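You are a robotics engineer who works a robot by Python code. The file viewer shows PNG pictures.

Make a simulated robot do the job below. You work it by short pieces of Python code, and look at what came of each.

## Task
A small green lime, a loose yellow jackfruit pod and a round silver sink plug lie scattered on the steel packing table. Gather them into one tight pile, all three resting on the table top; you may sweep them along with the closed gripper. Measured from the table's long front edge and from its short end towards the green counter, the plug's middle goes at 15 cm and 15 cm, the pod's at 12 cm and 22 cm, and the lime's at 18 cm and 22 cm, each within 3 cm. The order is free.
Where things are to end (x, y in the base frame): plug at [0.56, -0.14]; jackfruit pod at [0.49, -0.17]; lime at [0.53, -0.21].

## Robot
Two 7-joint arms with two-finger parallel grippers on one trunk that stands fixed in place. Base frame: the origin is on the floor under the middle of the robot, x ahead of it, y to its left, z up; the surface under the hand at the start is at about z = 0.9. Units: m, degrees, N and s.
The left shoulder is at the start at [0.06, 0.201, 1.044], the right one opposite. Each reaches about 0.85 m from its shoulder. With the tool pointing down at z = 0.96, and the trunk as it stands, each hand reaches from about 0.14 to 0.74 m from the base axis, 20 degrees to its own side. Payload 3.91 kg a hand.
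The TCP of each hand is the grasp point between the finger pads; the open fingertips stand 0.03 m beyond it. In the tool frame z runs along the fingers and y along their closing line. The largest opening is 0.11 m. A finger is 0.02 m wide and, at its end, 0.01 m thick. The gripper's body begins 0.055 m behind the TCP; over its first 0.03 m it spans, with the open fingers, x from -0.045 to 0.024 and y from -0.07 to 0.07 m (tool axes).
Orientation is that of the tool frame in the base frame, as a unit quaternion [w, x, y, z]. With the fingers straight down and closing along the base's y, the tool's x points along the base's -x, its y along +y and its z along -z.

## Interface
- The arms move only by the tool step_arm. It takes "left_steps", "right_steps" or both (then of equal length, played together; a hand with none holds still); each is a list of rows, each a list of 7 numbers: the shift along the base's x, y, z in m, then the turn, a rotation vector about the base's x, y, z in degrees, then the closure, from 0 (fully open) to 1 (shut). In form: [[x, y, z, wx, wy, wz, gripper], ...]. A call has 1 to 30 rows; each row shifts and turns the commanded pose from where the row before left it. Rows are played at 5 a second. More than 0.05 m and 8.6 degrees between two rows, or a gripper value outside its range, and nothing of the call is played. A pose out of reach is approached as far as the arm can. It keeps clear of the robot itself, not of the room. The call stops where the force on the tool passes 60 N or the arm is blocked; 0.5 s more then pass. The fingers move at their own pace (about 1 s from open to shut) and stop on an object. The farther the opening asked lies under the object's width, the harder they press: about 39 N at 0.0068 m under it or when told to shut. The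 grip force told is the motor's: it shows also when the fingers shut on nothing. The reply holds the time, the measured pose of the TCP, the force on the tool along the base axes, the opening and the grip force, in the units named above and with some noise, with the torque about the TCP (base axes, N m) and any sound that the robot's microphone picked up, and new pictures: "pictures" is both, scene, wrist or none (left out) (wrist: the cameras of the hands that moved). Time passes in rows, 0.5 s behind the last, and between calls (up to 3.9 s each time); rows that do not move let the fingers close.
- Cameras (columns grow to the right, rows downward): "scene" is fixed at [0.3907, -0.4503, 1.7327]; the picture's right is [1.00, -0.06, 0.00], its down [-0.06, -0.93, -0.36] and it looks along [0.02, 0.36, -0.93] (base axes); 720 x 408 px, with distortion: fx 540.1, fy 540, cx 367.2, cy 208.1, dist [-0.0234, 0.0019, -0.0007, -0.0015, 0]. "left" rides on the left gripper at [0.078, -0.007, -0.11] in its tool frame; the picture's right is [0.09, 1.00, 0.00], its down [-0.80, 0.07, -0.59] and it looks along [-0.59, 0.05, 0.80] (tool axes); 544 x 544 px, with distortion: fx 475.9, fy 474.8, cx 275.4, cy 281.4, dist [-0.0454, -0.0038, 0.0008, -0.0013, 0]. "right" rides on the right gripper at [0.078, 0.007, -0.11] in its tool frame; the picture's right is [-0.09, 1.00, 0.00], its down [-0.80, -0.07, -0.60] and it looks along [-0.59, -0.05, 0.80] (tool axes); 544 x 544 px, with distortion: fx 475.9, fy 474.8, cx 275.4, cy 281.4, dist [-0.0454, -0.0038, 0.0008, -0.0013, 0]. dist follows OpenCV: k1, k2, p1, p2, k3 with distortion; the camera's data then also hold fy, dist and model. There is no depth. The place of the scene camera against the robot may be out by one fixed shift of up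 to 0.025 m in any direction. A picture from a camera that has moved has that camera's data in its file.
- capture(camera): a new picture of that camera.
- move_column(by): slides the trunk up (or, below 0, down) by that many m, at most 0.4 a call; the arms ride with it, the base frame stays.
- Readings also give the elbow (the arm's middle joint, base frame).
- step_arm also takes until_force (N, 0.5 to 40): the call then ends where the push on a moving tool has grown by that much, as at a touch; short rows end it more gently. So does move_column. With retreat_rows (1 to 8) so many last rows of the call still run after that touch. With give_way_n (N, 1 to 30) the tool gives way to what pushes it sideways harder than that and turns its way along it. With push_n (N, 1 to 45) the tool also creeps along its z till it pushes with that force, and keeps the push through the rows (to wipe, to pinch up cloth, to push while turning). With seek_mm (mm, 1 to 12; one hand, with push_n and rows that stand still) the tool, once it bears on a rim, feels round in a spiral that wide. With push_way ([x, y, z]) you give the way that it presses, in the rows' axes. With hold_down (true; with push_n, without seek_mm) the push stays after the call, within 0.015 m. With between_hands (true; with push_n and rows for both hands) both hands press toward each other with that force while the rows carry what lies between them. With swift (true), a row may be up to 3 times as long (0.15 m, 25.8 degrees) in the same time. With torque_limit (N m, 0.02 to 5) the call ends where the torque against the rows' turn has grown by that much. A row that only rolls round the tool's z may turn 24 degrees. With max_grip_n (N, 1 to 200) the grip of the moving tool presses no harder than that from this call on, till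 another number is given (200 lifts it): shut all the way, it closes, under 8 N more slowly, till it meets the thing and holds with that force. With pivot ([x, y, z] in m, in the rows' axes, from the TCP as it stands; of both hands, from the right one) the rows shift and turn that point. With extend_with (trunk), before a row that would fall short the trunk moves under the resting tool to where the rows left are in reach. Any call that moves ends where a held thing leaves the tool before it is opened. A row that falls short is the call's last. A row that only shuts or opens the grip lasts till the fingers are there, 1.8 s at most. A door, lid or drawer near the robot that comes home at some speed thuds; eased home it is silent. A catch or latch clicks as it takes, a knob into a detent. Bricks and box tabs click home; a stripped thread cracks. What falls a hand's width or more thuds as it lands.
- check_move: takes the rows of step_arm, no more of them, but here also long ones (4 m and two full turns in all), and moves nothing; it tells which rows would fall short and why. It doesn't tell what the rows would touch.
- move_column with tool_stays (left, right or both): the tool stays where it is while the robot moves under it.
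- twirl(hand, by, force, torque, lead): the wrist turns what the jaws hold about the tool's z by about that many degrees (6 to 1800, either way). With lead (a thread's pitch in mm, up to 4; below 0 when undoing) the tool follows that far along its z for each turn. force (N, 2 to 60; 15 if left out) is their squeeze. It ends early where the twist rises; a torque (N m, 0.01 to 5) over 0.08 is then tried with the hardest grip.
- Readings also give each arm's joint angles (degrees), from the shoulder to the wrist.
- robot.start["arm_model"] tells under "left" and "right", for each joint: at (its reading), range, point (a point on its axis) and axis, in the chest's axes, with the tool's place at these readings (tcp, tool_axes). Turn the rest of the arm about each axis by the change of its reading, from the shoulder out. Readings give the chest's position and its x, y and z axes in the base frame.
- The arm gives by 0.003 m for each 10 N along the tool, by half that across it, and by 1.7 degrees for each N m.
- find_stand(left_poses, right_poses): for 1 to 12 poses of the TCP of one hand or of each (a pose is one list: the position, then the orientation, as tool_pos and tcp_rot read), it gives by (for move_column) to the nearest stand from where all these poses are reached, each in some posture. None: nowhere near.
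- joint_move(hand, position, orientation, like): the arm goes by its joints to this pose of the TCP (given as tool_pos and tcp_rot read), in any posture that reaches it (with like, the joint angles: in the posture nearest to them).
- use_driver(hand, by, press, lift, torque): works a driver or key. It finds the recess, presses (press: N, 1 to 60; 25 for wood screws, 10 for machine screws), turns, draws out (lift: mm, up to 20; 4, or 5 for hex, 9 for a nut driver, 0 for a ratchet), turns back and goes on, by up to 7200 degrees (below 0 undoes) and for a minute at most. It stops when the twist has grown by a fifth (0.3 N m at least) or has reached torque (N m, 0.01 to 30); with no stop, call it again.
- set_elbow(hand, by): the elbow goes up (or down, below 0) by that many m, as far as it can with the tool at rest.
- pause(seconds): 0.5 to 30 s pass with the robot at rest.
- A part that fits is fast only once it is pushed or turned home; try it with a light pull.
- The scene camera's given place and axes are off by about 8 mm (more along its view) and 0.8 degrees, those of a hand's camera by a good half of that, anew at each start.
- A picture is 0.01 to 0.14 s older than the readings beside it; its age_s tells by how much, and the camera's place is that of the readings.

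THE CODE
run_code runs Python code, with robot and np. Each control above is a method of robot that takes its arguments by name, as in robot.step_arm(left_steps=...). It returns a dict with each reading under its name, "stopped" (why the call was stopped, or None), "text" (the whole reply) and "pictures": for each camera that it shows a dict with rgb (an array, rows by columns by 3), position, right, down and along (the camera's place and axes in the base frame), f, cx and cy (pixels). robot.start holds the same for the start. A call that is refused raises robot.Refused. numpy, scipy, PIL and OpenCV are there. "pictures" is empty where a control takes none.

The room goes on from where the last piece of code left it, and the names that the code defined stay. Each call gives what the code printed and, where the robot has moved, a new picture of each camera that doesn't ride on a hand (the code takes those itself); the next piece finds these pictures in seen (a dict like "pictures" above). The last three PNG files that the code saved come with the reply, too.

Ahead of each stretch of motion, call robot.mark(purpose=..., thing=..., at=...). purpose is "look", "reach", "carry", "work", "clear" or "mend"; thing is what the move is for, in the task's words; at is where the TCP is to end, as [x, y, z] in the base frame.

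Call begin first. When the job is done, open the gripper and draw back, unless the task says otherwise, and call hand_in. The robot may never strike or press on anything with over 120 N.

Request:
begin()

```text
The code runs in /workdir/runs/start0.
time: 0.0
left_tool_pos: [0.3765, 0.0156, 1.1969]
left_tcp_rot: [-0.001, -0.001, 1.0, 0.0]
left_force: [0.3, 0.0, -1.2]
left_ft_torque: [0.02, 0.04, -0.01]
left_finger_gap: 0.1097
left_grip_force: 0.1
left_joint angles: [-46.6, 21.6, -4.8, 75.9, -13.1, 96.0, 42.1]
left_elbow: [0.1433, 0.2213, 1.3674]
right_tool_pos: [0.3455, -0.3494, 1.2071]
right_tcp_rot: [-0.001, 0.0, 1.0, 0.001]
right_force: [0.5, -0.1, 0.2]
right_ft_torque: [0.0, 0.0, -0.02]
right_finger_gap: 0.11
right_grip_force: 0.0
right_joint angles: [30.7, -4.2, 26.0, 82.7, -18.3, 98.9, -8.0]
right_elbow: [0.0386, -0.3057, 1.3648]
trunk travel left (down, up): [-0.488, 0.102]
chest position: [0.0005, -0.0004, 1.0436]
chest axes: [[1.0, 0.0004, -0.0012], [-0.0004, 1.0, 0.0007], [0.0012, -0.0007, 1.0]]
at 0 s; pictures: scene
```

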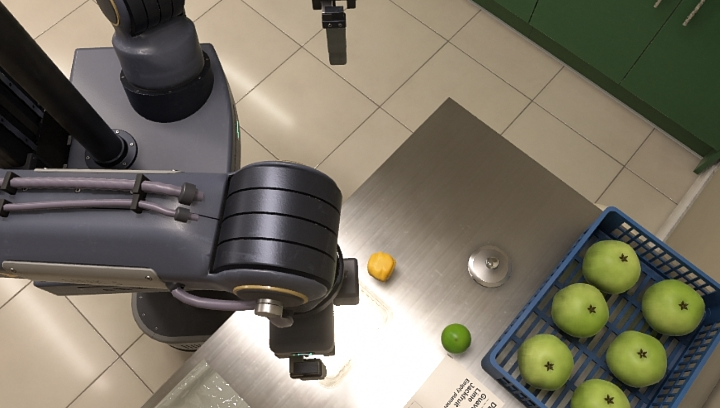

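```python
from PIL import Image
import cv2
print(robot.start.keys())
P={}
for c in ['scene','left','right']:
    r=robot.capture(camera=c)
    p=r['pictures'][c]; P[c]=p
    print(c,{k:(v if k!='rgb' else v.shape) for k,v in p.items()})
    im=Image.fromarray(p['rgb']); s=2
    im.resize((im.width*s,im.height*s),Image.LANCZOS).save(c+'.png')
print(robot.start['arm_model'])
```

```text
dict_keys(['stopped', 'text', 'time', 'left_tool_pos', 'left_tcp_rot', 'left_force', 'left_ft_torque', 'left_finger_gap', 'left_grip_force', 'left_joint angles', 'left_elbow', 'right_tool_pos', 'right_tcp_rot', 'right_force', 'right_ft_torque', 'right_finger_gap', 'right_grip_force', 'right_joint angles', 'right_elbow', 'trunk travel left (down, up)', 'chest position', 'chest axes', 'pictures', 'arm_model'])
scene {'position': array([ 0.3907, -0.4503,  1.7327]), 'right': array([ 0.9982, -0.0606,  0.    ]), 'down': array([-0.0565, -0.9297, -0.364 ]), 'along': array([ 0.0221,  0.3634, -0.9314]), 'f': 540.1, 'cx': 367.2, 'cy': 208.1, 'fy': 540.0, 'dist': array([-0.0234,  0.0019, -0.0007, -0.0015,  0.    ]), 'model': 'radial', 'age_s': 0.055, 'rgb': (408, 720, 3)}
left {'position': array([0.2986, 0.0086, 1.3078]), 'right': array([-0.0899,  0.9959,  0.0012]), 'down': array([0.801 , 0.0716, 0.5943]), 'along': array([ 0.5919,  0.0544, -0.8042]), 'f': 475.9, 'cx': 275.4, 'cy': 281.4, 'fy': 474.8, 'dist': array([-0.0454, -0.0038,  0.0008, -0.0013,  0.    ]), 'model': 'radial', 'age_s': 0.039, 'rgb': (544, 544, 3)}
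right {'position': array([ 0.2685, -0.34  ,  1.3173]), 'right': array([0.0853, 0.9964, 0.0011]), 'down': array([ 0.8008, -0.0691,  0.5951]), 'along': array([ 0.593 , -0.0499, -0.8037]), 'f': 475.9, 'cx': 275.4, 'cy': 281.4, 'fy': 474.8, 'dist': array([-0.0454, -0.0038,  0.0008, -0.0013,  0.    ]), 'model': 'radial', 'age_s': 0.039, 'rgb': (544, 544, 3)}
{'left': {'at': [-46.61, 21.62, -4.81, 75.89, -13.08, 96.05, 42.11], 'range': [[-129.0, 129.0], [-84.0, 118.0], [-147.0, 147.0], [2.0, 152.0], [-164.0, 164.0], [-115.0, 115.0], [-172.0, 172.0]], 'point': [[0.059, 0.1468, -0.151], [0.0588, 0.2021, 0.0002], [0.0843, 0.209, 0.098], [0.144, 0.2251, 0.3264], [0.2176, 0.1585, 0.3371], [0.3742, 0.0171, 0.3597], [0.3743, 0.0171, 0.2897]], 'axis': [[-0.0011, 0.3435, 0.9392], [0.7269, 0.6452, -0.2352], [-0.252, -0.0679, -0.9653], [0.6708, 0.7068, -0.2248], [-0.7379, 0.6664, -0.1067], [0.6702, 0.7422, 0.0003], [-0.0012, 0.0007, 1.0]], 'slides': [False, False, False, False, False, False, False], 'tcp': [0.3744, 0.017, 0.1547], 'tool_axes': [[-1.0, -0.0005, -0.0012], [-0.0005, 1.0, -0.0007], [0.0012, -0.0007, -1.0]]}, 'right': {'at': [30.69, -4.22, 26.0, 82.69, -18.34, 98.93, -7.96], 'range': [[-129.0, 129.0], [-84.0, 118.0], [-147.0, 147.0], [2.0, 152.0], [-164.0, 164.0], [-115.0, 115.0], [-172.0, 172.0]], 'point': [[0.059, -0.1456, -0.1508], [0.0588, -0.2007, 0.0004], [0.0522, -0.2317, 0.0967], [0.037, -0.3041, 0.3215], [0.1346, -0.3177, 0.3371], [0.3422, -0.3467, 0.3703], [0.3423, -0.3467, 0.3003]], 'axis': [[0.0011, 0.3423, -0.9396], [0.51, 0.808, 0.2949], [-0.0645, -0.306, 0.9499], [0.0824, 0.9469, 0.3107], [0.9782, -0.1364, 0.1565], [0.1382, 0.9904, -0.0001], [0.0013, -0.0003, -1.0]], 'slides': [False, False, False, False, False, False, False], 'tcp': [0.3425, -0.3468, 0.1653],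 'tool_axes': [[-1.0, -0.0004, -0.0013], [-0.0004, 1.0, -0.0003], [0.0013, -0.0003, -1.0]]}}
at 0 s; pictures: scene.png, left.png, right.png
```

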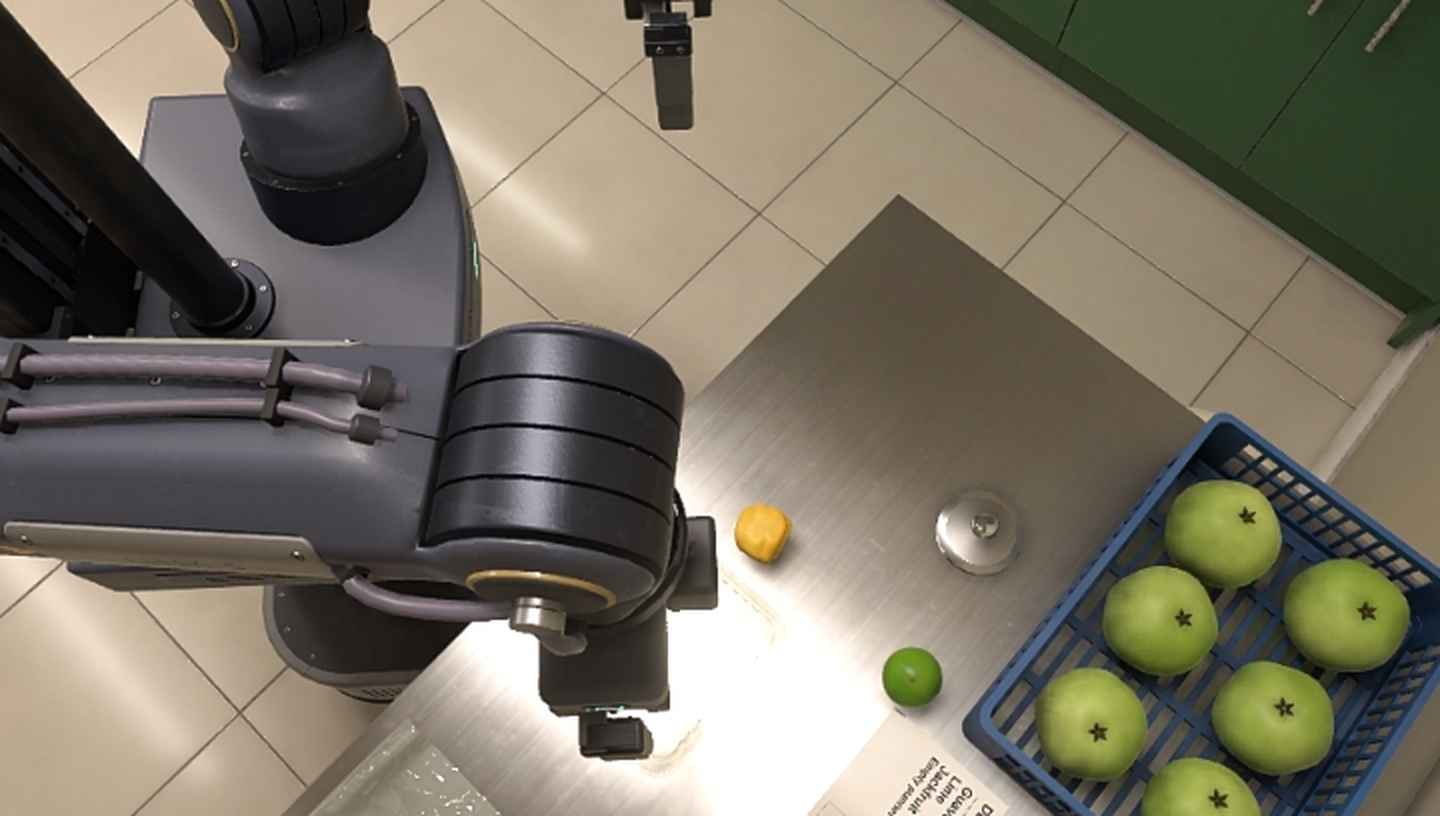

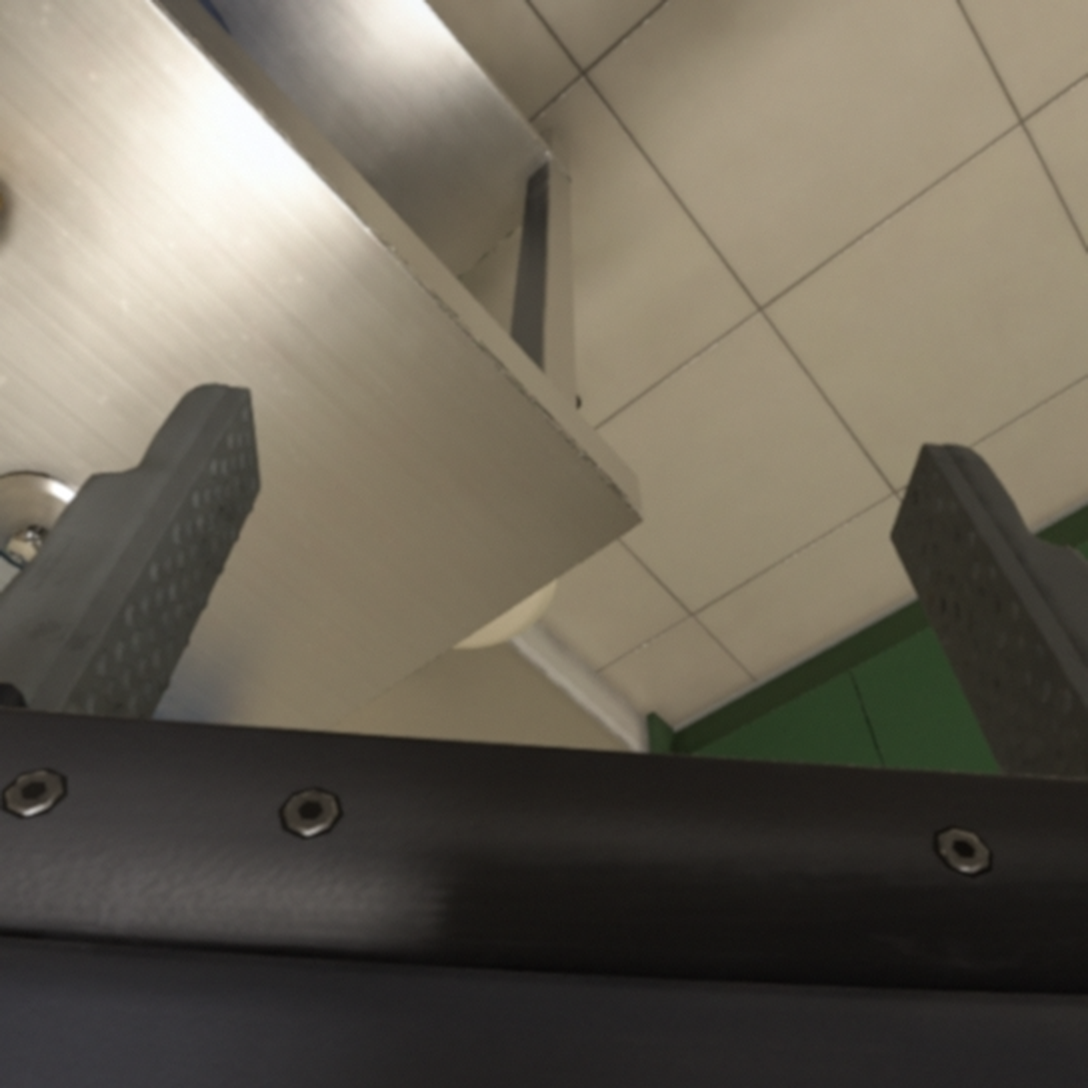

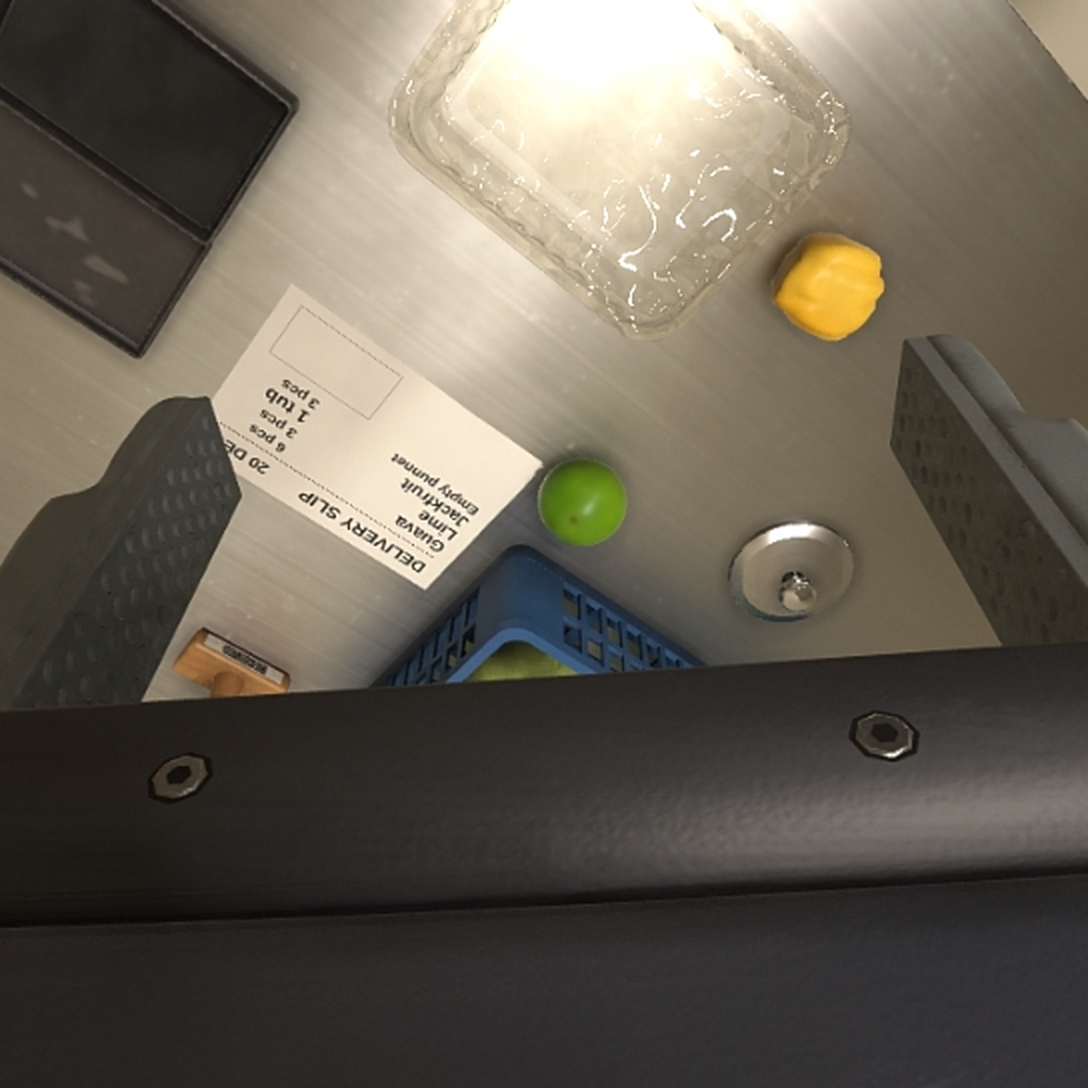

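```python
def ray(p,u,v):
    K=np.array([[p['f'],0,p['cx']],[0,p['fy'],p['cy']],[0,0,1]])
    x,y=cv2.undistortPoints(np.array([[[u,v]]],float),K,np.array(p['dist']))[0,0]
    d=p['right']*x+p['down']*y+p['along']
    return np.array(p['position']),d/np.linalg.norm(d)
def onz(p,u,v,z):
    o,d=ray(p,u,v); return o+d*(z-o[2])/d[2]
def proj(p,X):
    X=np.atleast_2d(X)-p['position']
    R=np.array([p['right'],p['down'],p['along']])
    K=np.array([[p['f'],0,p['cx']],[0,p['fy'],p['cy']],[0,0,1]])
    return cv2.projectPoints(X@R.T,np.zeros(3),np.zeros(3),K,np.array(p['dist']))[0][:,0]
def tri(*obs):
    A=np.zeros((3,3));b=np.zeros(3);rs=[]
    for p,u,v in obs:
        o,d=ray(p,u,v);M=np.eye(3)-np.outer(d,d);A+=M;b+=M@o;rs.append((o,M))
    X=np.linalg.solve(A,b)
    return X.round(4),[round(float(np.linalg.norm(M@(X-o))),4) for o,M in rs]
S,L,R=P['scene'],P['left'],P['right']
print('lime',tri((S,456,338.3),(R,291.3,251)))
print('pod',tri((S,381.3,266),(R,414.5,143)))
print('plug knob',tri((S,492.3,262),(R,399,297)),tri((S,492.3,262),(L,13,273)),tri((R,399,297),(L,13,273)))
print('corner',tri((S,449,97),(L,320.5,259.5)))
for z in (0.88,0.9,0.92):
  print(z,onz(S,449,97,z),onz(L,320.5,259.5,z))
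def crop(p,box,s,name):
    im=Image.fromarray(p['rgb']).crop(box); im.resize((im.width*s,im.height*s),Image.BICUBIC).save(name)
crop(S,(340,220,540,380),6,'a.png')
crop(R,(250,90,470,330),5,'b.png')
```

```text
lime (array([ 0.5302, -0.3464,  0.9125]), [0.0005, 0.0005])
pod (array([ 0.4262, -0.2301,  0.914 ]), [0.0008, 0.0008])
plug knob (array([ 0.6017, -0.2323,  0.9102]), [0.0002, 0.0002]) (array([ 0.6006, -0.2337,  0.9149]), [0.0002, 0.0002]) (array([ 0.5995, -0.2332,  0.9148]), [0.0012, 0.0012])
corner (array([0.5707, 0.0817, 0.8958]), [0.0014, 0.0014])
0.88 [0.57517615 0.09310094 0.88      ] [0.57970363 0.0834901  0.88      ]
0.9 [0.57084928 0.08035552 0.9       ] [0.5665618  0.07998892 0.9       ]
0.92 [0.56652241 0.0676101  0.92      ] [0.55341998 0.07648775 0.92      ]
at 0 s; pictures: a.png, b.png
```

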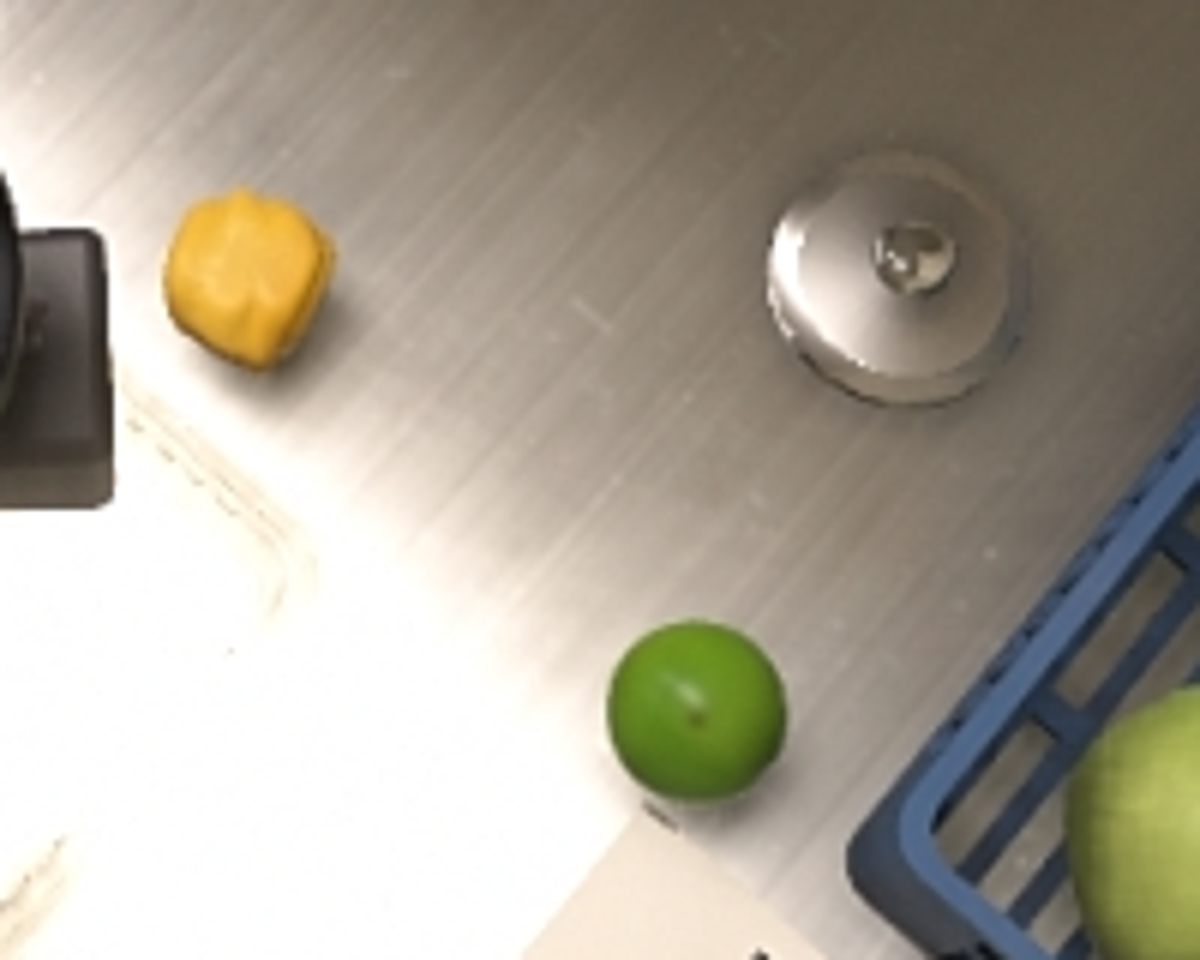

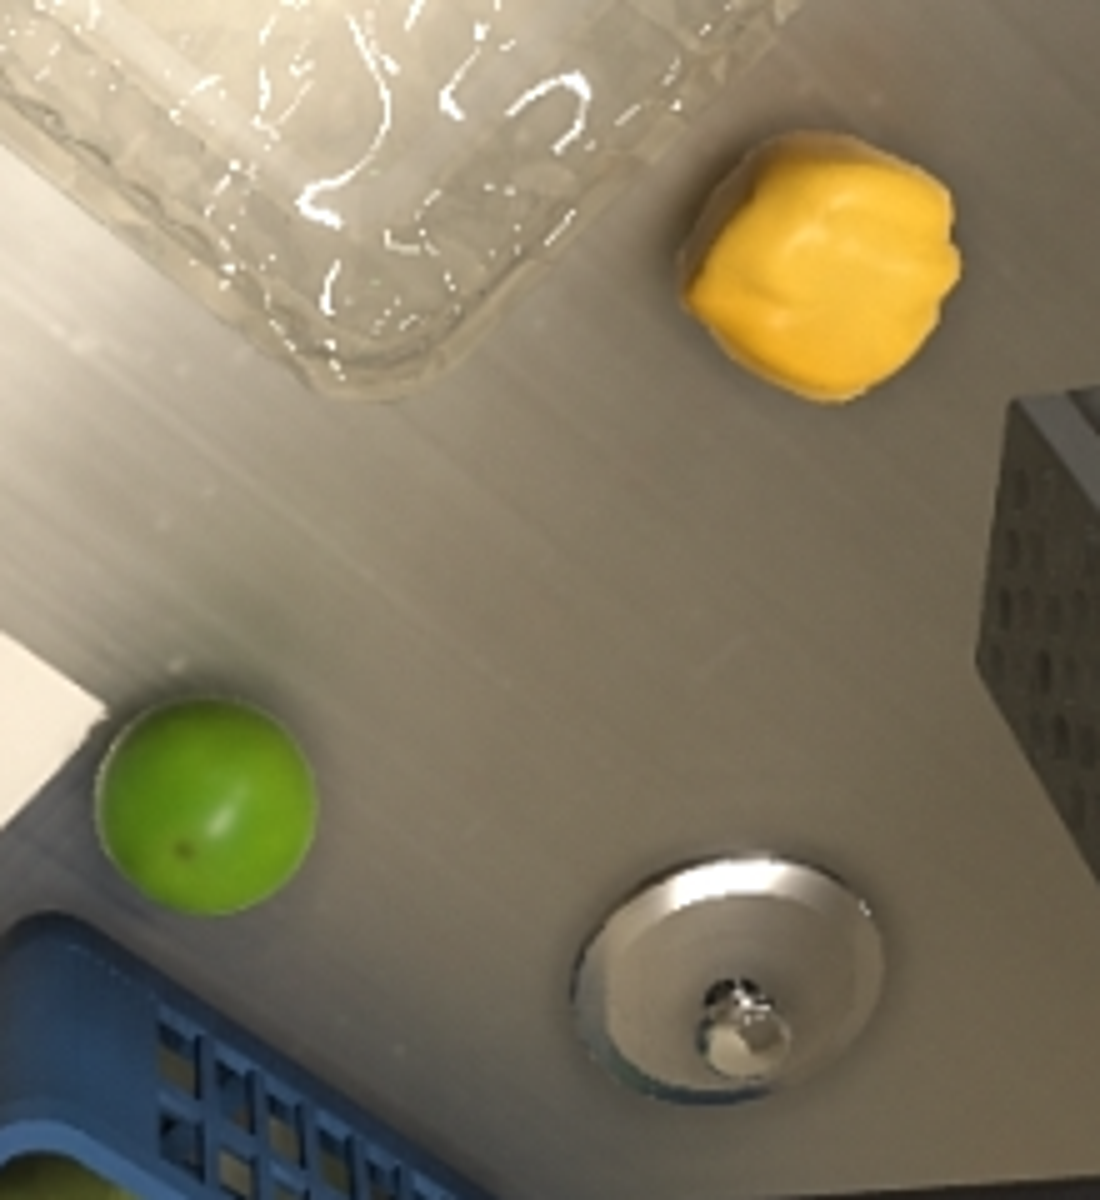

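```python
crop(S,(400,180,640,408),5,'a.png')
crop(R,(170,200,390,360),6,'b.png')
im=S['rgb'][240:408,290:440].astype(float)
im=np.clip((im-200)*255/55,0,255).astype(np.uint8)
Image.fromarray(im).resize((900,1008),Image.BICUBIC).save('c.png')
```

```text
at 0 s; pictures: a.png, b.png, c.png
```

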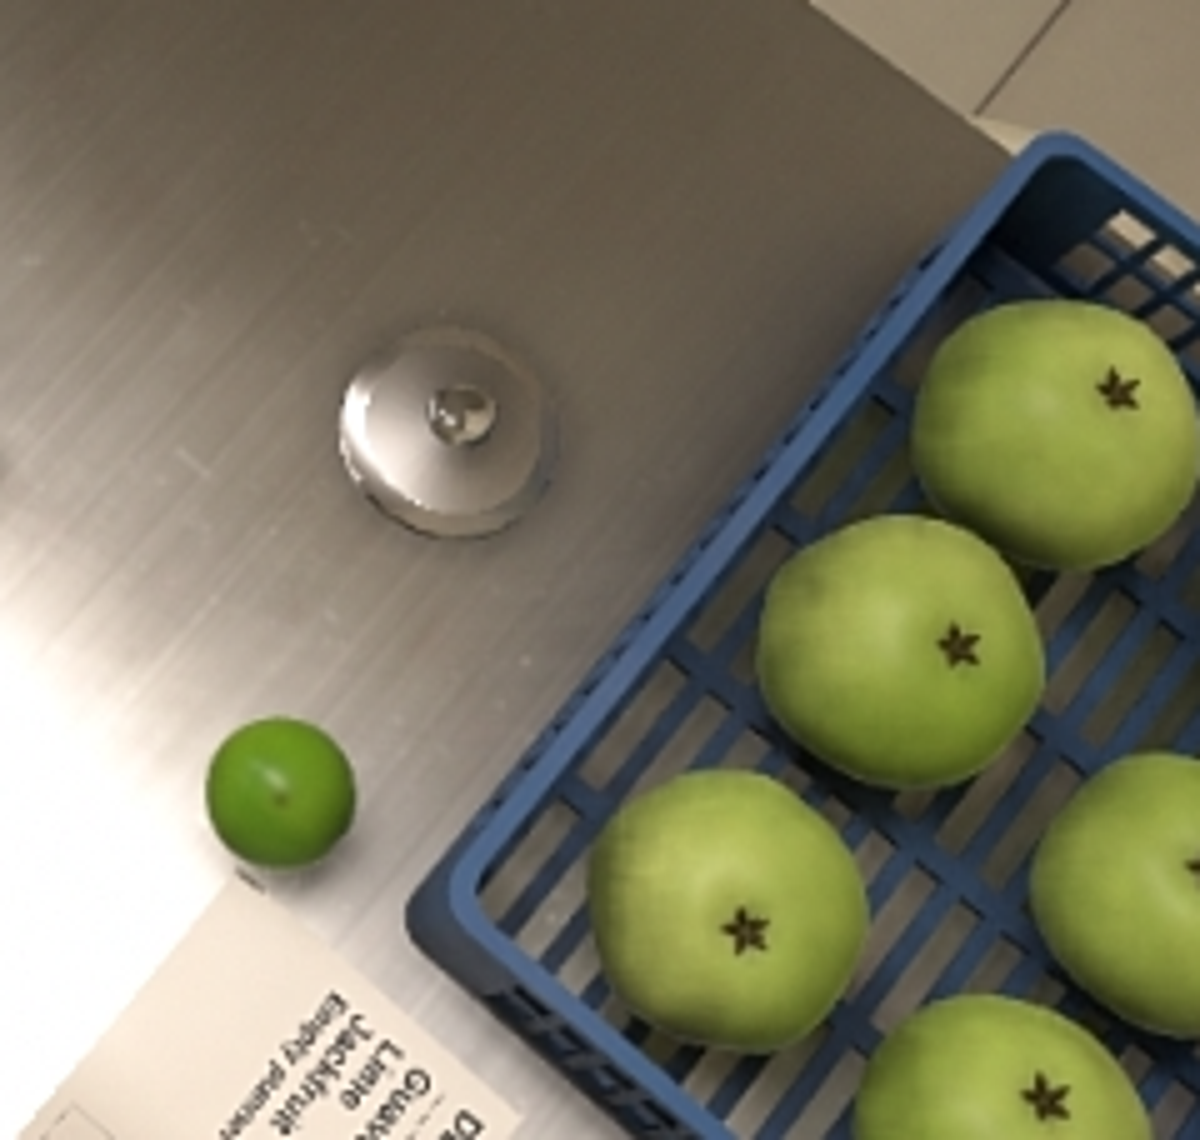

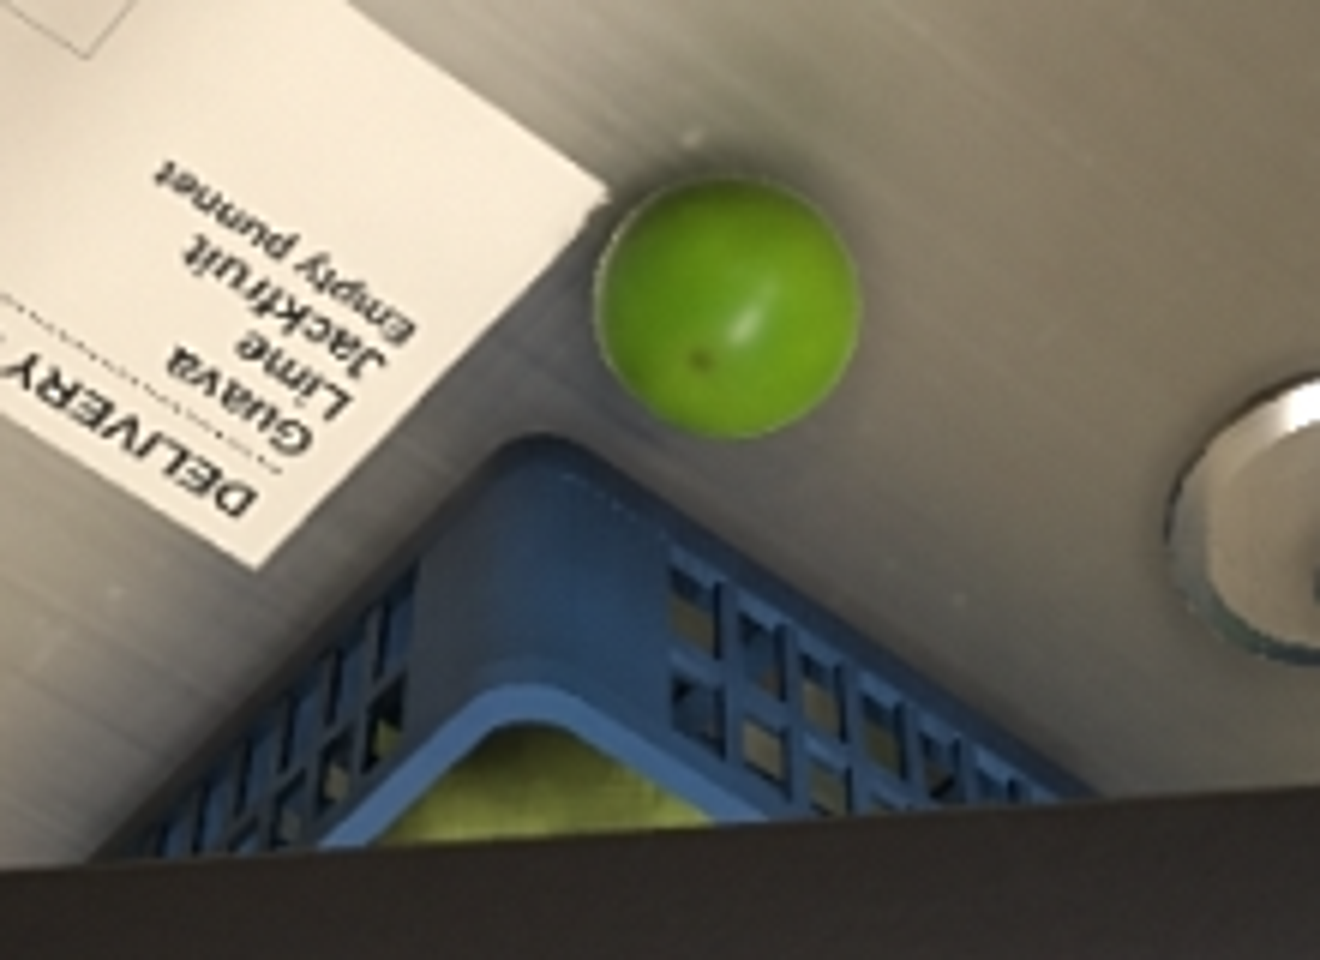

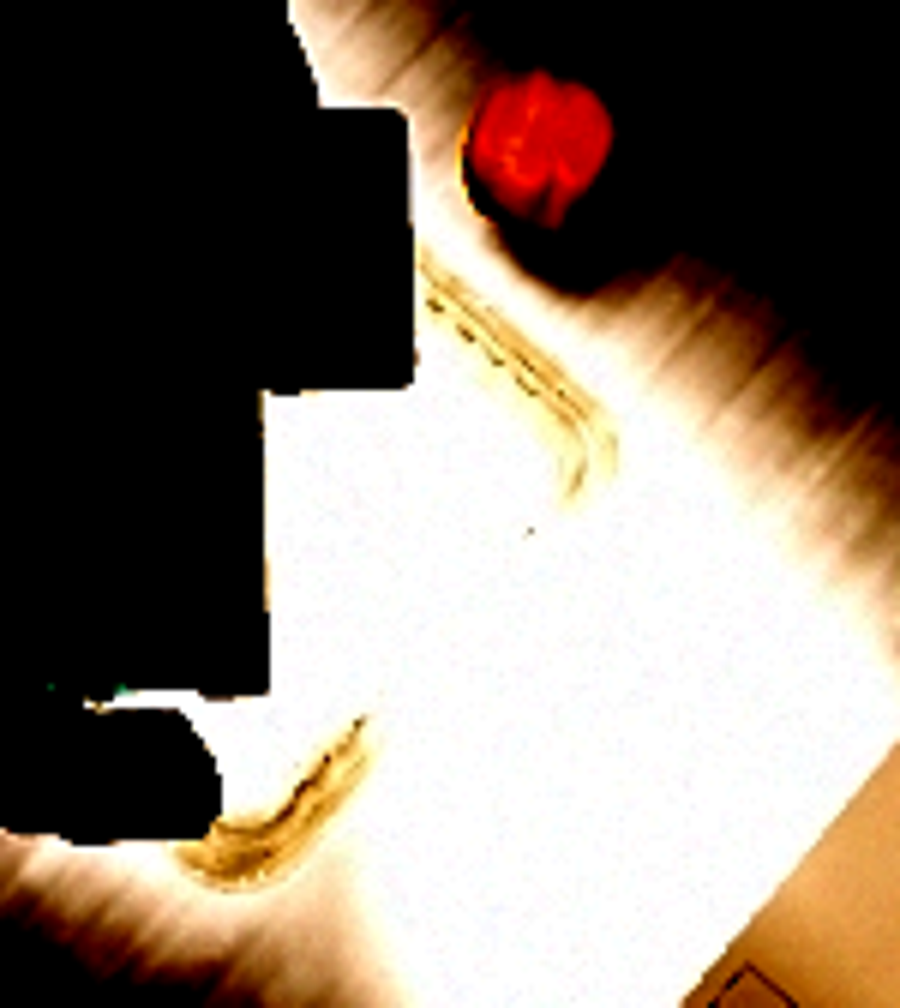

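```python
sa=lambda u,v:(S,400+u/5-.5,180+v/5-.5)
rb=lambda u,v:(R,170+u/6-.5,200+v/6-.5)
print('paper corner',tri(sa(243,868),rb(608,188)))
print('E',tri(sa(333,1003),rb(398,327)),'G',tri(sa(418,1083),rb(293,437)))
print('speck',tri(sa(526,661),rb(958,600)))
print('crate rim corner',tri(sa(448,893),rb(525,683)))
print('crate foot corner',tri(sa(404,915),rb(540,432)))
print('lime spot',tri(sa(280,798),rb(699,360)))
print('punnet corner',tri((S,393,315),(R,323,170)))
zr=tri(sa(448,893),rb(525,683))[0][2]
print('rim',onz(*sa(465,850),zr),onz(*sa(1020,160),zr))
print('punnet edge',onz(R,350,152,0.94),onz(R,415,85,0.94),onz(R,290,155,.94),onz(R,210,85,.94))
zt=0.893
c=onz(S,449,97,zt);a=onz(S,343,201,zt);b=onz(S,602,210,zt)
e1=(a-c)/np.linalg.norm(a-c);e2=(b-c)/np.linalg.norm(b-c);print(c,e1,e2,e1@e2)
for n,(f,s) in dict(plug=(.15,.15),pod=(.12,.22),lime=(.18,.22)).items(): print(n,c+e2*f+e1*s)
# plug rim
pts=[(572,1000),(620,900),(750,850),(850,885),(885,960),(840,1050),(700,1104),(610,1070)]
for z in (0.893,0.9):
    Q=np.array([onz(R,250+u/5-.5,90+v/5-.5,z)[:2] for u,v in pts])
    A=np.c_[2*Q,np.ones(len(Q))];s=np.linalg.lstsq(A,(Q**2).sum(1),rcond=None)[0];print(z,s[:2],np.sqrt(s[2]+s[0]**2+s[1]**2))
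for p in (S,R):
    hsv=cv2.cvtColor(p['rgb'],cv2.COLOR_RGB2HSV)
    m=((hsv[...,0]>12)&(hsv[...,0]<28)&(hsv[...,1]>150)&(hsv[...,2]>100)).astype(np.uint8)
    cs=max(cv2.findContours(m,cv2.RETR_EXTERNAL,cv2.CHAIN_APPROX_NONE)[0],key=cv2.contourArea)[:,0]
    Q=np.array([onz(p,u,v,0.912)[:2] for u,v in cs]);print(Q.mean(0))
    print([(a,round(float(np.ptp(Q@[np.cos(np.radians(a)),np.sin(np.radians(a))])),4)) for a in range(0,180,15)])
```

```text
paper corner (array([ 0.5193, -0.3655,  0.8884]), [0.0003, 0.0003])
E (array([ 0.5415, -0.4058,  0.8929]), [0.0007, 0.0007]) G (array([ 0.5646, -0.4292,  0.891 ]), [0.0015, 0.0015])
speck (array([ 0.615 , -0.3076,  0.8897]), [0.0006, 0.0006])
crate rim corner (array([ 0.5633, -0.383 ,  0.9672]), [0.0004, 0.0004])
crate foot corner (array([ 0.5654, -0.3825,  0.8946]), [0.0001, 0.0001])
lime spot (array([ 0.5252, -0.351 ,  0.935 ]), [0.0002, 0.0002])
punnet corner (array([ 0.437 , -0.3115,  0.9333]), [0.0015, 0.0015])
rim [ 0.5695073  -0.37220136  0.9672    ] [ 0.76887522 -0.17918965  0.9672    ]
punnet edge [ 0.41953519 -0.29073611  0.94      ] [ 0.36966617 -0.24118807  0.94      ] [ 0.41804514 -0.34025491  0.94      ] [ 0.3569545 -0.3970009  0.94     ]
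[0.57236369 0.08481642 0.893     ] [-0.72346466 -0.69036142  0.        ] [ 0.70149245 -0.71267689  0.        ] -0.015500370553799223
plug [ 0.56906786 -0.12563933  0.893     ]
pod [ 0.49738056 -0.15258432  0.893     ]
lime [ 0.5394701  -0.19534493  0.893     ]
0.893 [ 0.59926014 -0.23309847] 0.03516020724426625
0.9 [ 0.59380334 -0.23486211] 0.034580142547799876
[ 0.42534977 -0.22836294]
[(0, 0.0418), (15, 0.044), (30, 0.0444), (45, 0.0429), (60, 0.0433), (75, 0.0454), (90, 0.047), (105, 0.0462), (120, 0.0452), (135, 0.0424), (150, 0.0402), (165, 0.0403)]
[ 0.42729729 -0.23024241]
[(0, 0.0473), (15, 0.0491), (30, 0.0495), (45, 0.0476), (60, 0.0457), (75, 0.0473), (90, 0.048), (105, 0.0472), (120, 0.0455), (135, 0.0434), (150, 0.042), (165, 0.044)]
at 0 s; pictures: none, as the robot has not moved
```

```python
from scipy.spatial.transform import Rotation as Rot
from scipy.interpolate import BSpline
state=robot.start
R0=Rot.from_quat([0,1,0,0])
def cur():
    q=state['right_tcp_rot'];return np.array(state['right_tool_pos'],float),Rot.from_quat([q[1],q[2],q[3],q[0]])
def ori(yaw): return Rot.from_euler('z',yaw,degrees=True)*R0
def ease(t): t=np.clip(t,0,1);return t*t*(3-2*t)
def path(ctrl,yaw,n,g0,g1=None,turn=(0,1),gw=(0,1)):
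    p0,r0=cur();C=np.array([p0]+[np.array(c,float) for c in ctrl]);k=min(2,len(C)-1)
    kn=np.r_[[0]*k,np.linspace(0,1,len(C)-k+1),[1]*k]
    D=BSpline(kn,C,k)(np.linspace(0,1,400));s=np.r_[0,np.cumsum(np.linalg.norm(np.diff(D,axis=0),axis=1))]
    t=np.linspace(0,1,n+1);X=np.array([np.interp(ease(t)*s[-1],s,D[:,i]) for i in range(3)]).T
    rv=(ori(yaw)*r0.inv()).as_rotvec(degrees=True) if yaw is not None else np.zeros(3)
    a=ease((t-turn[0])/(turn[1]-turn[0]))
    g1=g0 if g1 is None else g1;g=g0+(g1-g0)*np.clip((t-gw[0])/(gw[1]-gw[0]),0,1)
    return [[*map(float,X[i+1]-X[i]),*map(float,rv*(a[i+1]-a[i])),float(g[i+1])] for i in range(n)]
def go(rows,**k):
    global state
    state=robot.step_arm(right_steps=rows,**k)
    print({q:state[q] for q in ('stopped','time','right_tool_pos','right_tcp_rot','right_force','right_finger_gap','right_grip_force')})
    for l in state['text'].split('\n'):
        if 'sound' in l.lower() or 'hear' in l.lower(): print(l)
    return state
def show(p,name,marks=(),s=2):
    im=cv2.resize(p['rgb'],None,fx=s,fy=s,interpolation=cv2.INTER_CUBIC)
    for X in marks:
        u,v=(proj(p,np.array(X,float))[0]+.5)*s;cv2.drawMarker(im,(int(u),int(v)),(255,0,0),cv2.MARKER_CROSS,14,1)
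    Image.fromarray(im).save(name)
W=[((.426,-.23,1.0),50),((.426,-.23,.93),50),((.496,-.166,.93),50),((.496,-.166,1.02),50),((.53,-.346,1.02),-45),((.53,-.346,.93),-45),((.531,-.201,.93),-45),((.598,-.233,1.0),-45),((.598,-.233,.935),-45),((.558,-.141,.935),-45),((.558,-.141,1.05),-45)]
p,y=cur()[0],0;rows=[]
for q,yy in W: rows.append([*map(float,np.array(q)-p),0,0,yy-y,.35]);p,y=np.array(q),yy
print(robot.check_move(right_steps=rows)['text'])
```

```text
every row is in reach
at 0 s; pictures: scene
```

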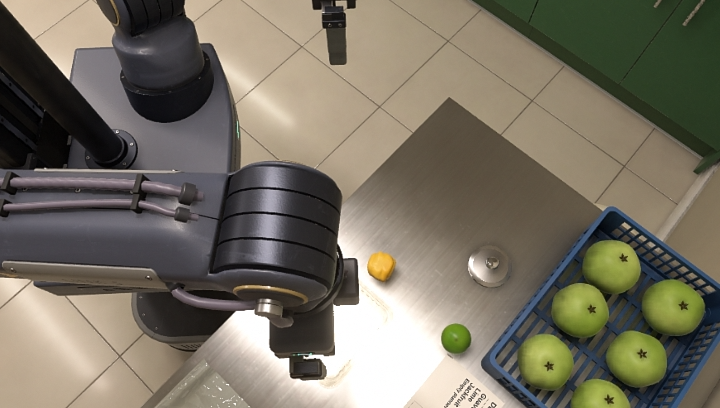

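```python
robot.mark(purpose='reach',thing='jackfruit pod',at=[.426,-.23,.932])
go(path([(.426,-.23,1.08),(.426,-.23,.99)],50,13,0,.34,turn=(0,.9)),pictures='wrist')
R1=state['pictures']['right'];show(R1,'a.png',[(.426,-.23,.912),(.426,-.23,.89),cur()[0],cur()[0]-[0,0,.03]])
```

```text
{'stopped': None, 'time': 3.6, 'right_tool_pos': [0.4233, -0.2283, 0.9917], 'right_tcp_rot': [0.0, -0.422, 0.907, 0.001], 'right_force': [0.3, -0.4, 0.1], 'right_finger_gap': 0.0731, 'right_grip_force': 0.1}
at 4 s; pictures: scene, a.png
```

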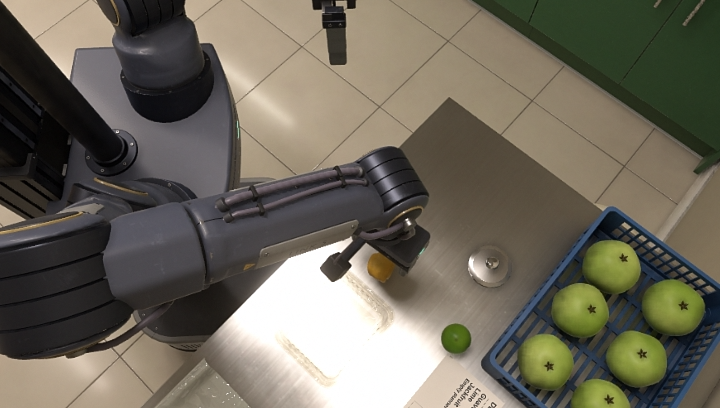

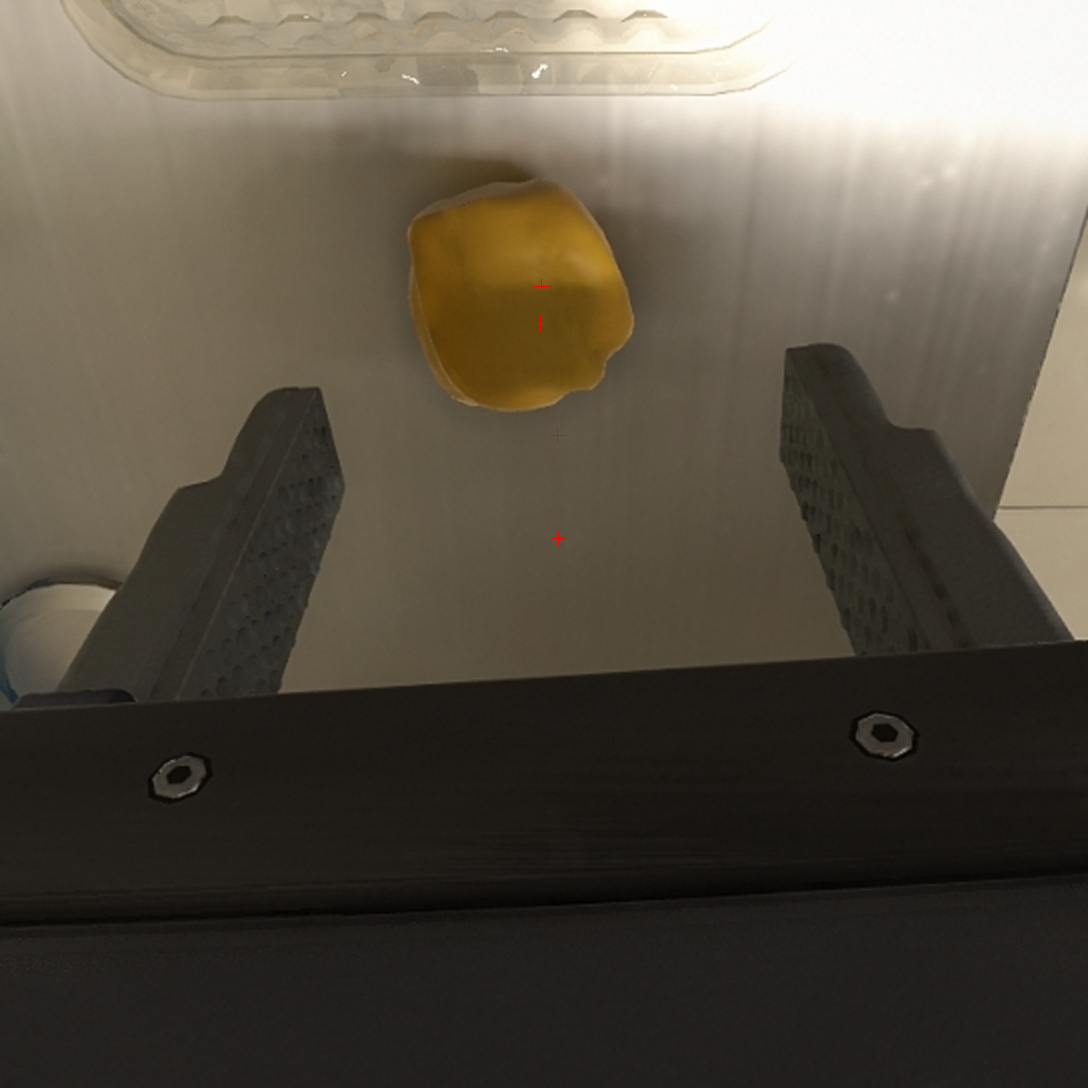

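```python
from scipy.optimize import least_squares
r=robot.capture(camera='right');print(r['text']);
def adj(p,x):
    q=dict(p);M=np.array([p['right'],p['down'],p['along']]).T
    q['position']=p['position']+M@x[:3];M2=M@Rot.from_rotvec(x[3:]).as_matrix()
    q['right'],q['down'],q['along']=M2.T;return q
def unit(v):v=np.array(v,float);return v/np.linalg.norm(v)
p1,r1=cur()
T=dict(R1);T['position']=np.array([.078,.007,-.11])
print(r1.inv().apply(R1['position']-p1))
for k in('right','down','along'):T[k]=r1.inv().apply(R1[k])
h=lambda u,v:(u/2-.5,v/2-.5)
tips=[((.01,-.055,.03),h(208,397)),((-.01,-.055,.03),h(241,497)),((.01,.055,.03),h(905,339)),((-.01,.055,.03),h(890,447)),
((.01,-.0365,.03),h(318,388)),((-.01,-.0365,.03),h(345,487)),((.01,.0365,.03),h(786,348)),((-.01,.0365,.03),h(780,457))]
for X,uv in tips:print(proj(T,np.array(X))[0].round(1),uv)
def blob(p,lo,hi,smin=150,vmin=50):
    hsv=cv2.cvtColor(p['rgb'],cv2.COLOR_RGB2HSV)
    m=((hsv[...,0]>lo)&(hsv[...,0]<hi)&(hsv[...,1]>smin)&(hsv[...,2]>vmin)).astype(np.uint8)
    c=max(cv2.findContours(m,cv2.RETR_EXTERNAL,cv2.CHAIN_APPROX_NONE)[0],key=cv2.contourArea);M=cv2.moments(c)
    return M['m10']/M['m00'],M['m01']/M['m00']
pb=[blob(p,12,28) for p in(S,R,R1)];print(pb)
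print(tri((R,*pb[1]),(R1,*pb[2])),tri((S,*pb[0]),(R1,*pb[2])))
F={'pod':[(0,S,*pb[0]),(2,R,*pb[1]),(2,R1,*pb[2])],
'paper':[(0,*sa(243,868)),(2,*rb(608,188))],'E':[(0,*sa(333,1003)),(2,*rb(398,327))],'speck':[(0,*sa(526,661)),(2,*rb(958,600))],
'lime':[(0,*sa(281,792)),(2,*rb(727,306))],'spot':[(0,*sa(280,798)),(2,*rb(699,360))],
'knob':[(0,*sa(462,415)),(2,R,398.7,297),(1,L,13,273)],'corner':[(0,S,448.7,96.7),(1,L,320,259)]}
flat=['paper','E','speck','corner']
def ba():
    N=list(F);x0=np.r_[np.zeros(18),.893,np.concatenate([tri(*[o[1:] for o in F[n]])[0] for n in N])]
    def res(x):
        C=x[:18].reshape(3,6);X=x[19:].reshape(-1,3);o=[]
        o+=[*(C[0,:3]/.01),*(C[0,3:]/.01)]
        for i in(1,2):o+=[*(C[i,:3]/.003),*(C[i,3:]/.006)]
        for n,Y in zip(N,X):
            for i,p,u,v in F[n]:o+=[*((proj(adj(p,C[i]),Y)[0]-[u,v])/(2 if n=='pod' else 1))]
            if n in flat:o.append((Y[2]-x[18])/.0005)
        for Y,uv in tips:o+=[*((proj(adj(T,C[2]),np.array(Y))[0]-uv)/4)]
        return np.array(o)
    s=least_squares(res,x0,x_scale=.01);sd=np.sqrt(np.diag(np.linalg.inv(s.jac.T@s.jac)))
    print('cost',s.cost,'table',s.x[18],sd[18]);print(s.x[:18].reshape(3,6).round(4))
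    X=dict(zip(N,s.x[19:].reshape(-1,3).round(4)));print(X);return s.x[:18].reshape(3,6),X
C,X=ba()
```

```text
taken
[ 0.07629771  0.0056862  -0.10965426]
[106.1 208.3] (103.5, 198.0)
[122.7 258.4] (120.0, 248.0)
[443.7 181.1] (452.0, 169.0)
[437.  234.8] (444.5, 223.0)
[160.9 203.5] (158.5, 193.5)
[173.9 254.4] (172.0, 243.0)
[385.7 185.5] (392.5, 173.5)
[383.1 238.7] (389.5, 228.0)
[(380.7440860215054, 265.89032258064515), (414.7081947642193, 143.2922316022853), (257.64581011516213, 148.36812963257796)]
(array([ 0.4153, -0.2421,  0.9444]), [0.0032, 0.0032]) (array([ 0.4247, -0.2344,  0.9176]), [0.0043, 0.0043])
cost 4.360649834595187 table 0.8908709147590598 0.0071396333359447
[[ 0.0024  0.0016  0.0034 -0.0033  0.0003 -0.0068]
 [-0.      0.0001 -0.0006 -0.0001 -0.0006  0.0009]
 [ 0.      0.0031  0.0045  0.0005 -0.0051 -0.0014]]
{'pod': array([ 0.4269, -0.2369,  0.9211]), 'paper': array([ 0.5218, -0.3684,  0.8908]), 'E': array([ 0.546 , -0.4084,  0.8909]), 'speck': array([ 0.6173, -0.3106,  0.8909]), 'lime': array([ 0.5327, -0.3493,  0.9133]), 'spot': array([ 0.5284, -0.3539,  0.9354]), 'knob': array([ 0.6032, -0.2365,  0.9116]), 'corner': array([0.5722, 0.0809, 0.8909])}
at 4 s; pictures: none, as the robot has not moved
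```

```python
print([onz(adj(R1,C[2]),*pb[2],z) for z in (.905,.912,.92)],onz(R1,*pb[2],.912))
robot.mark(purpose='reach',thing='jackfruit pod',at=[.428,-.235,.935])
go(path([(.428,-.235,.975),(.428,-.235,.935)],61,7,.34,turn=(0,.7)),pictures='wrist')
R2=state['pictures']['right'];show(R2,'a.png')
if state['stopped'] is None and np.linalg.norm(state['right_force'])<4:
    go([[0,0,0,0,0,0,1.0]],max_grip_n=7,pictures='wrist')
    R3=state['pictures']['right'];show(R3,'b.png')
```

```text
[array([ 0.43141151, -0.23339861,  0.905     ]), array([ 0.42932861, -0.23505899,  0.912     ]), array([ 0.42694816, -0.23695657,  0.92      ])] [ 0.42554359 -0.23746079  0.912     ]
{'stopped': None, 'time': 5.4, 'right_tool_pos': [0.4297, -0.2348, 0.9346], 'right_tcp_rot': [0.003, -0.508, 0.861, -0.001], 'right_force': [0.7, -1.1, -0.7], 'right_finger_gap': 0.0731, 'right_grip_force': 0.1}
{'stopped': None, 'time': 8.5, 'right_tool_pos': [0.4294, -0.2347, 0.9349], 'right_tcp_rot': [0.002, -0.508, 0.862, -0.001], 'right_force': [0.2, -0.5, 0.2], 'right_finger_gap': 0.0317, 'right_grip_force': 7.0}
at 9 s; pictures: scene, a.png, b.png
```

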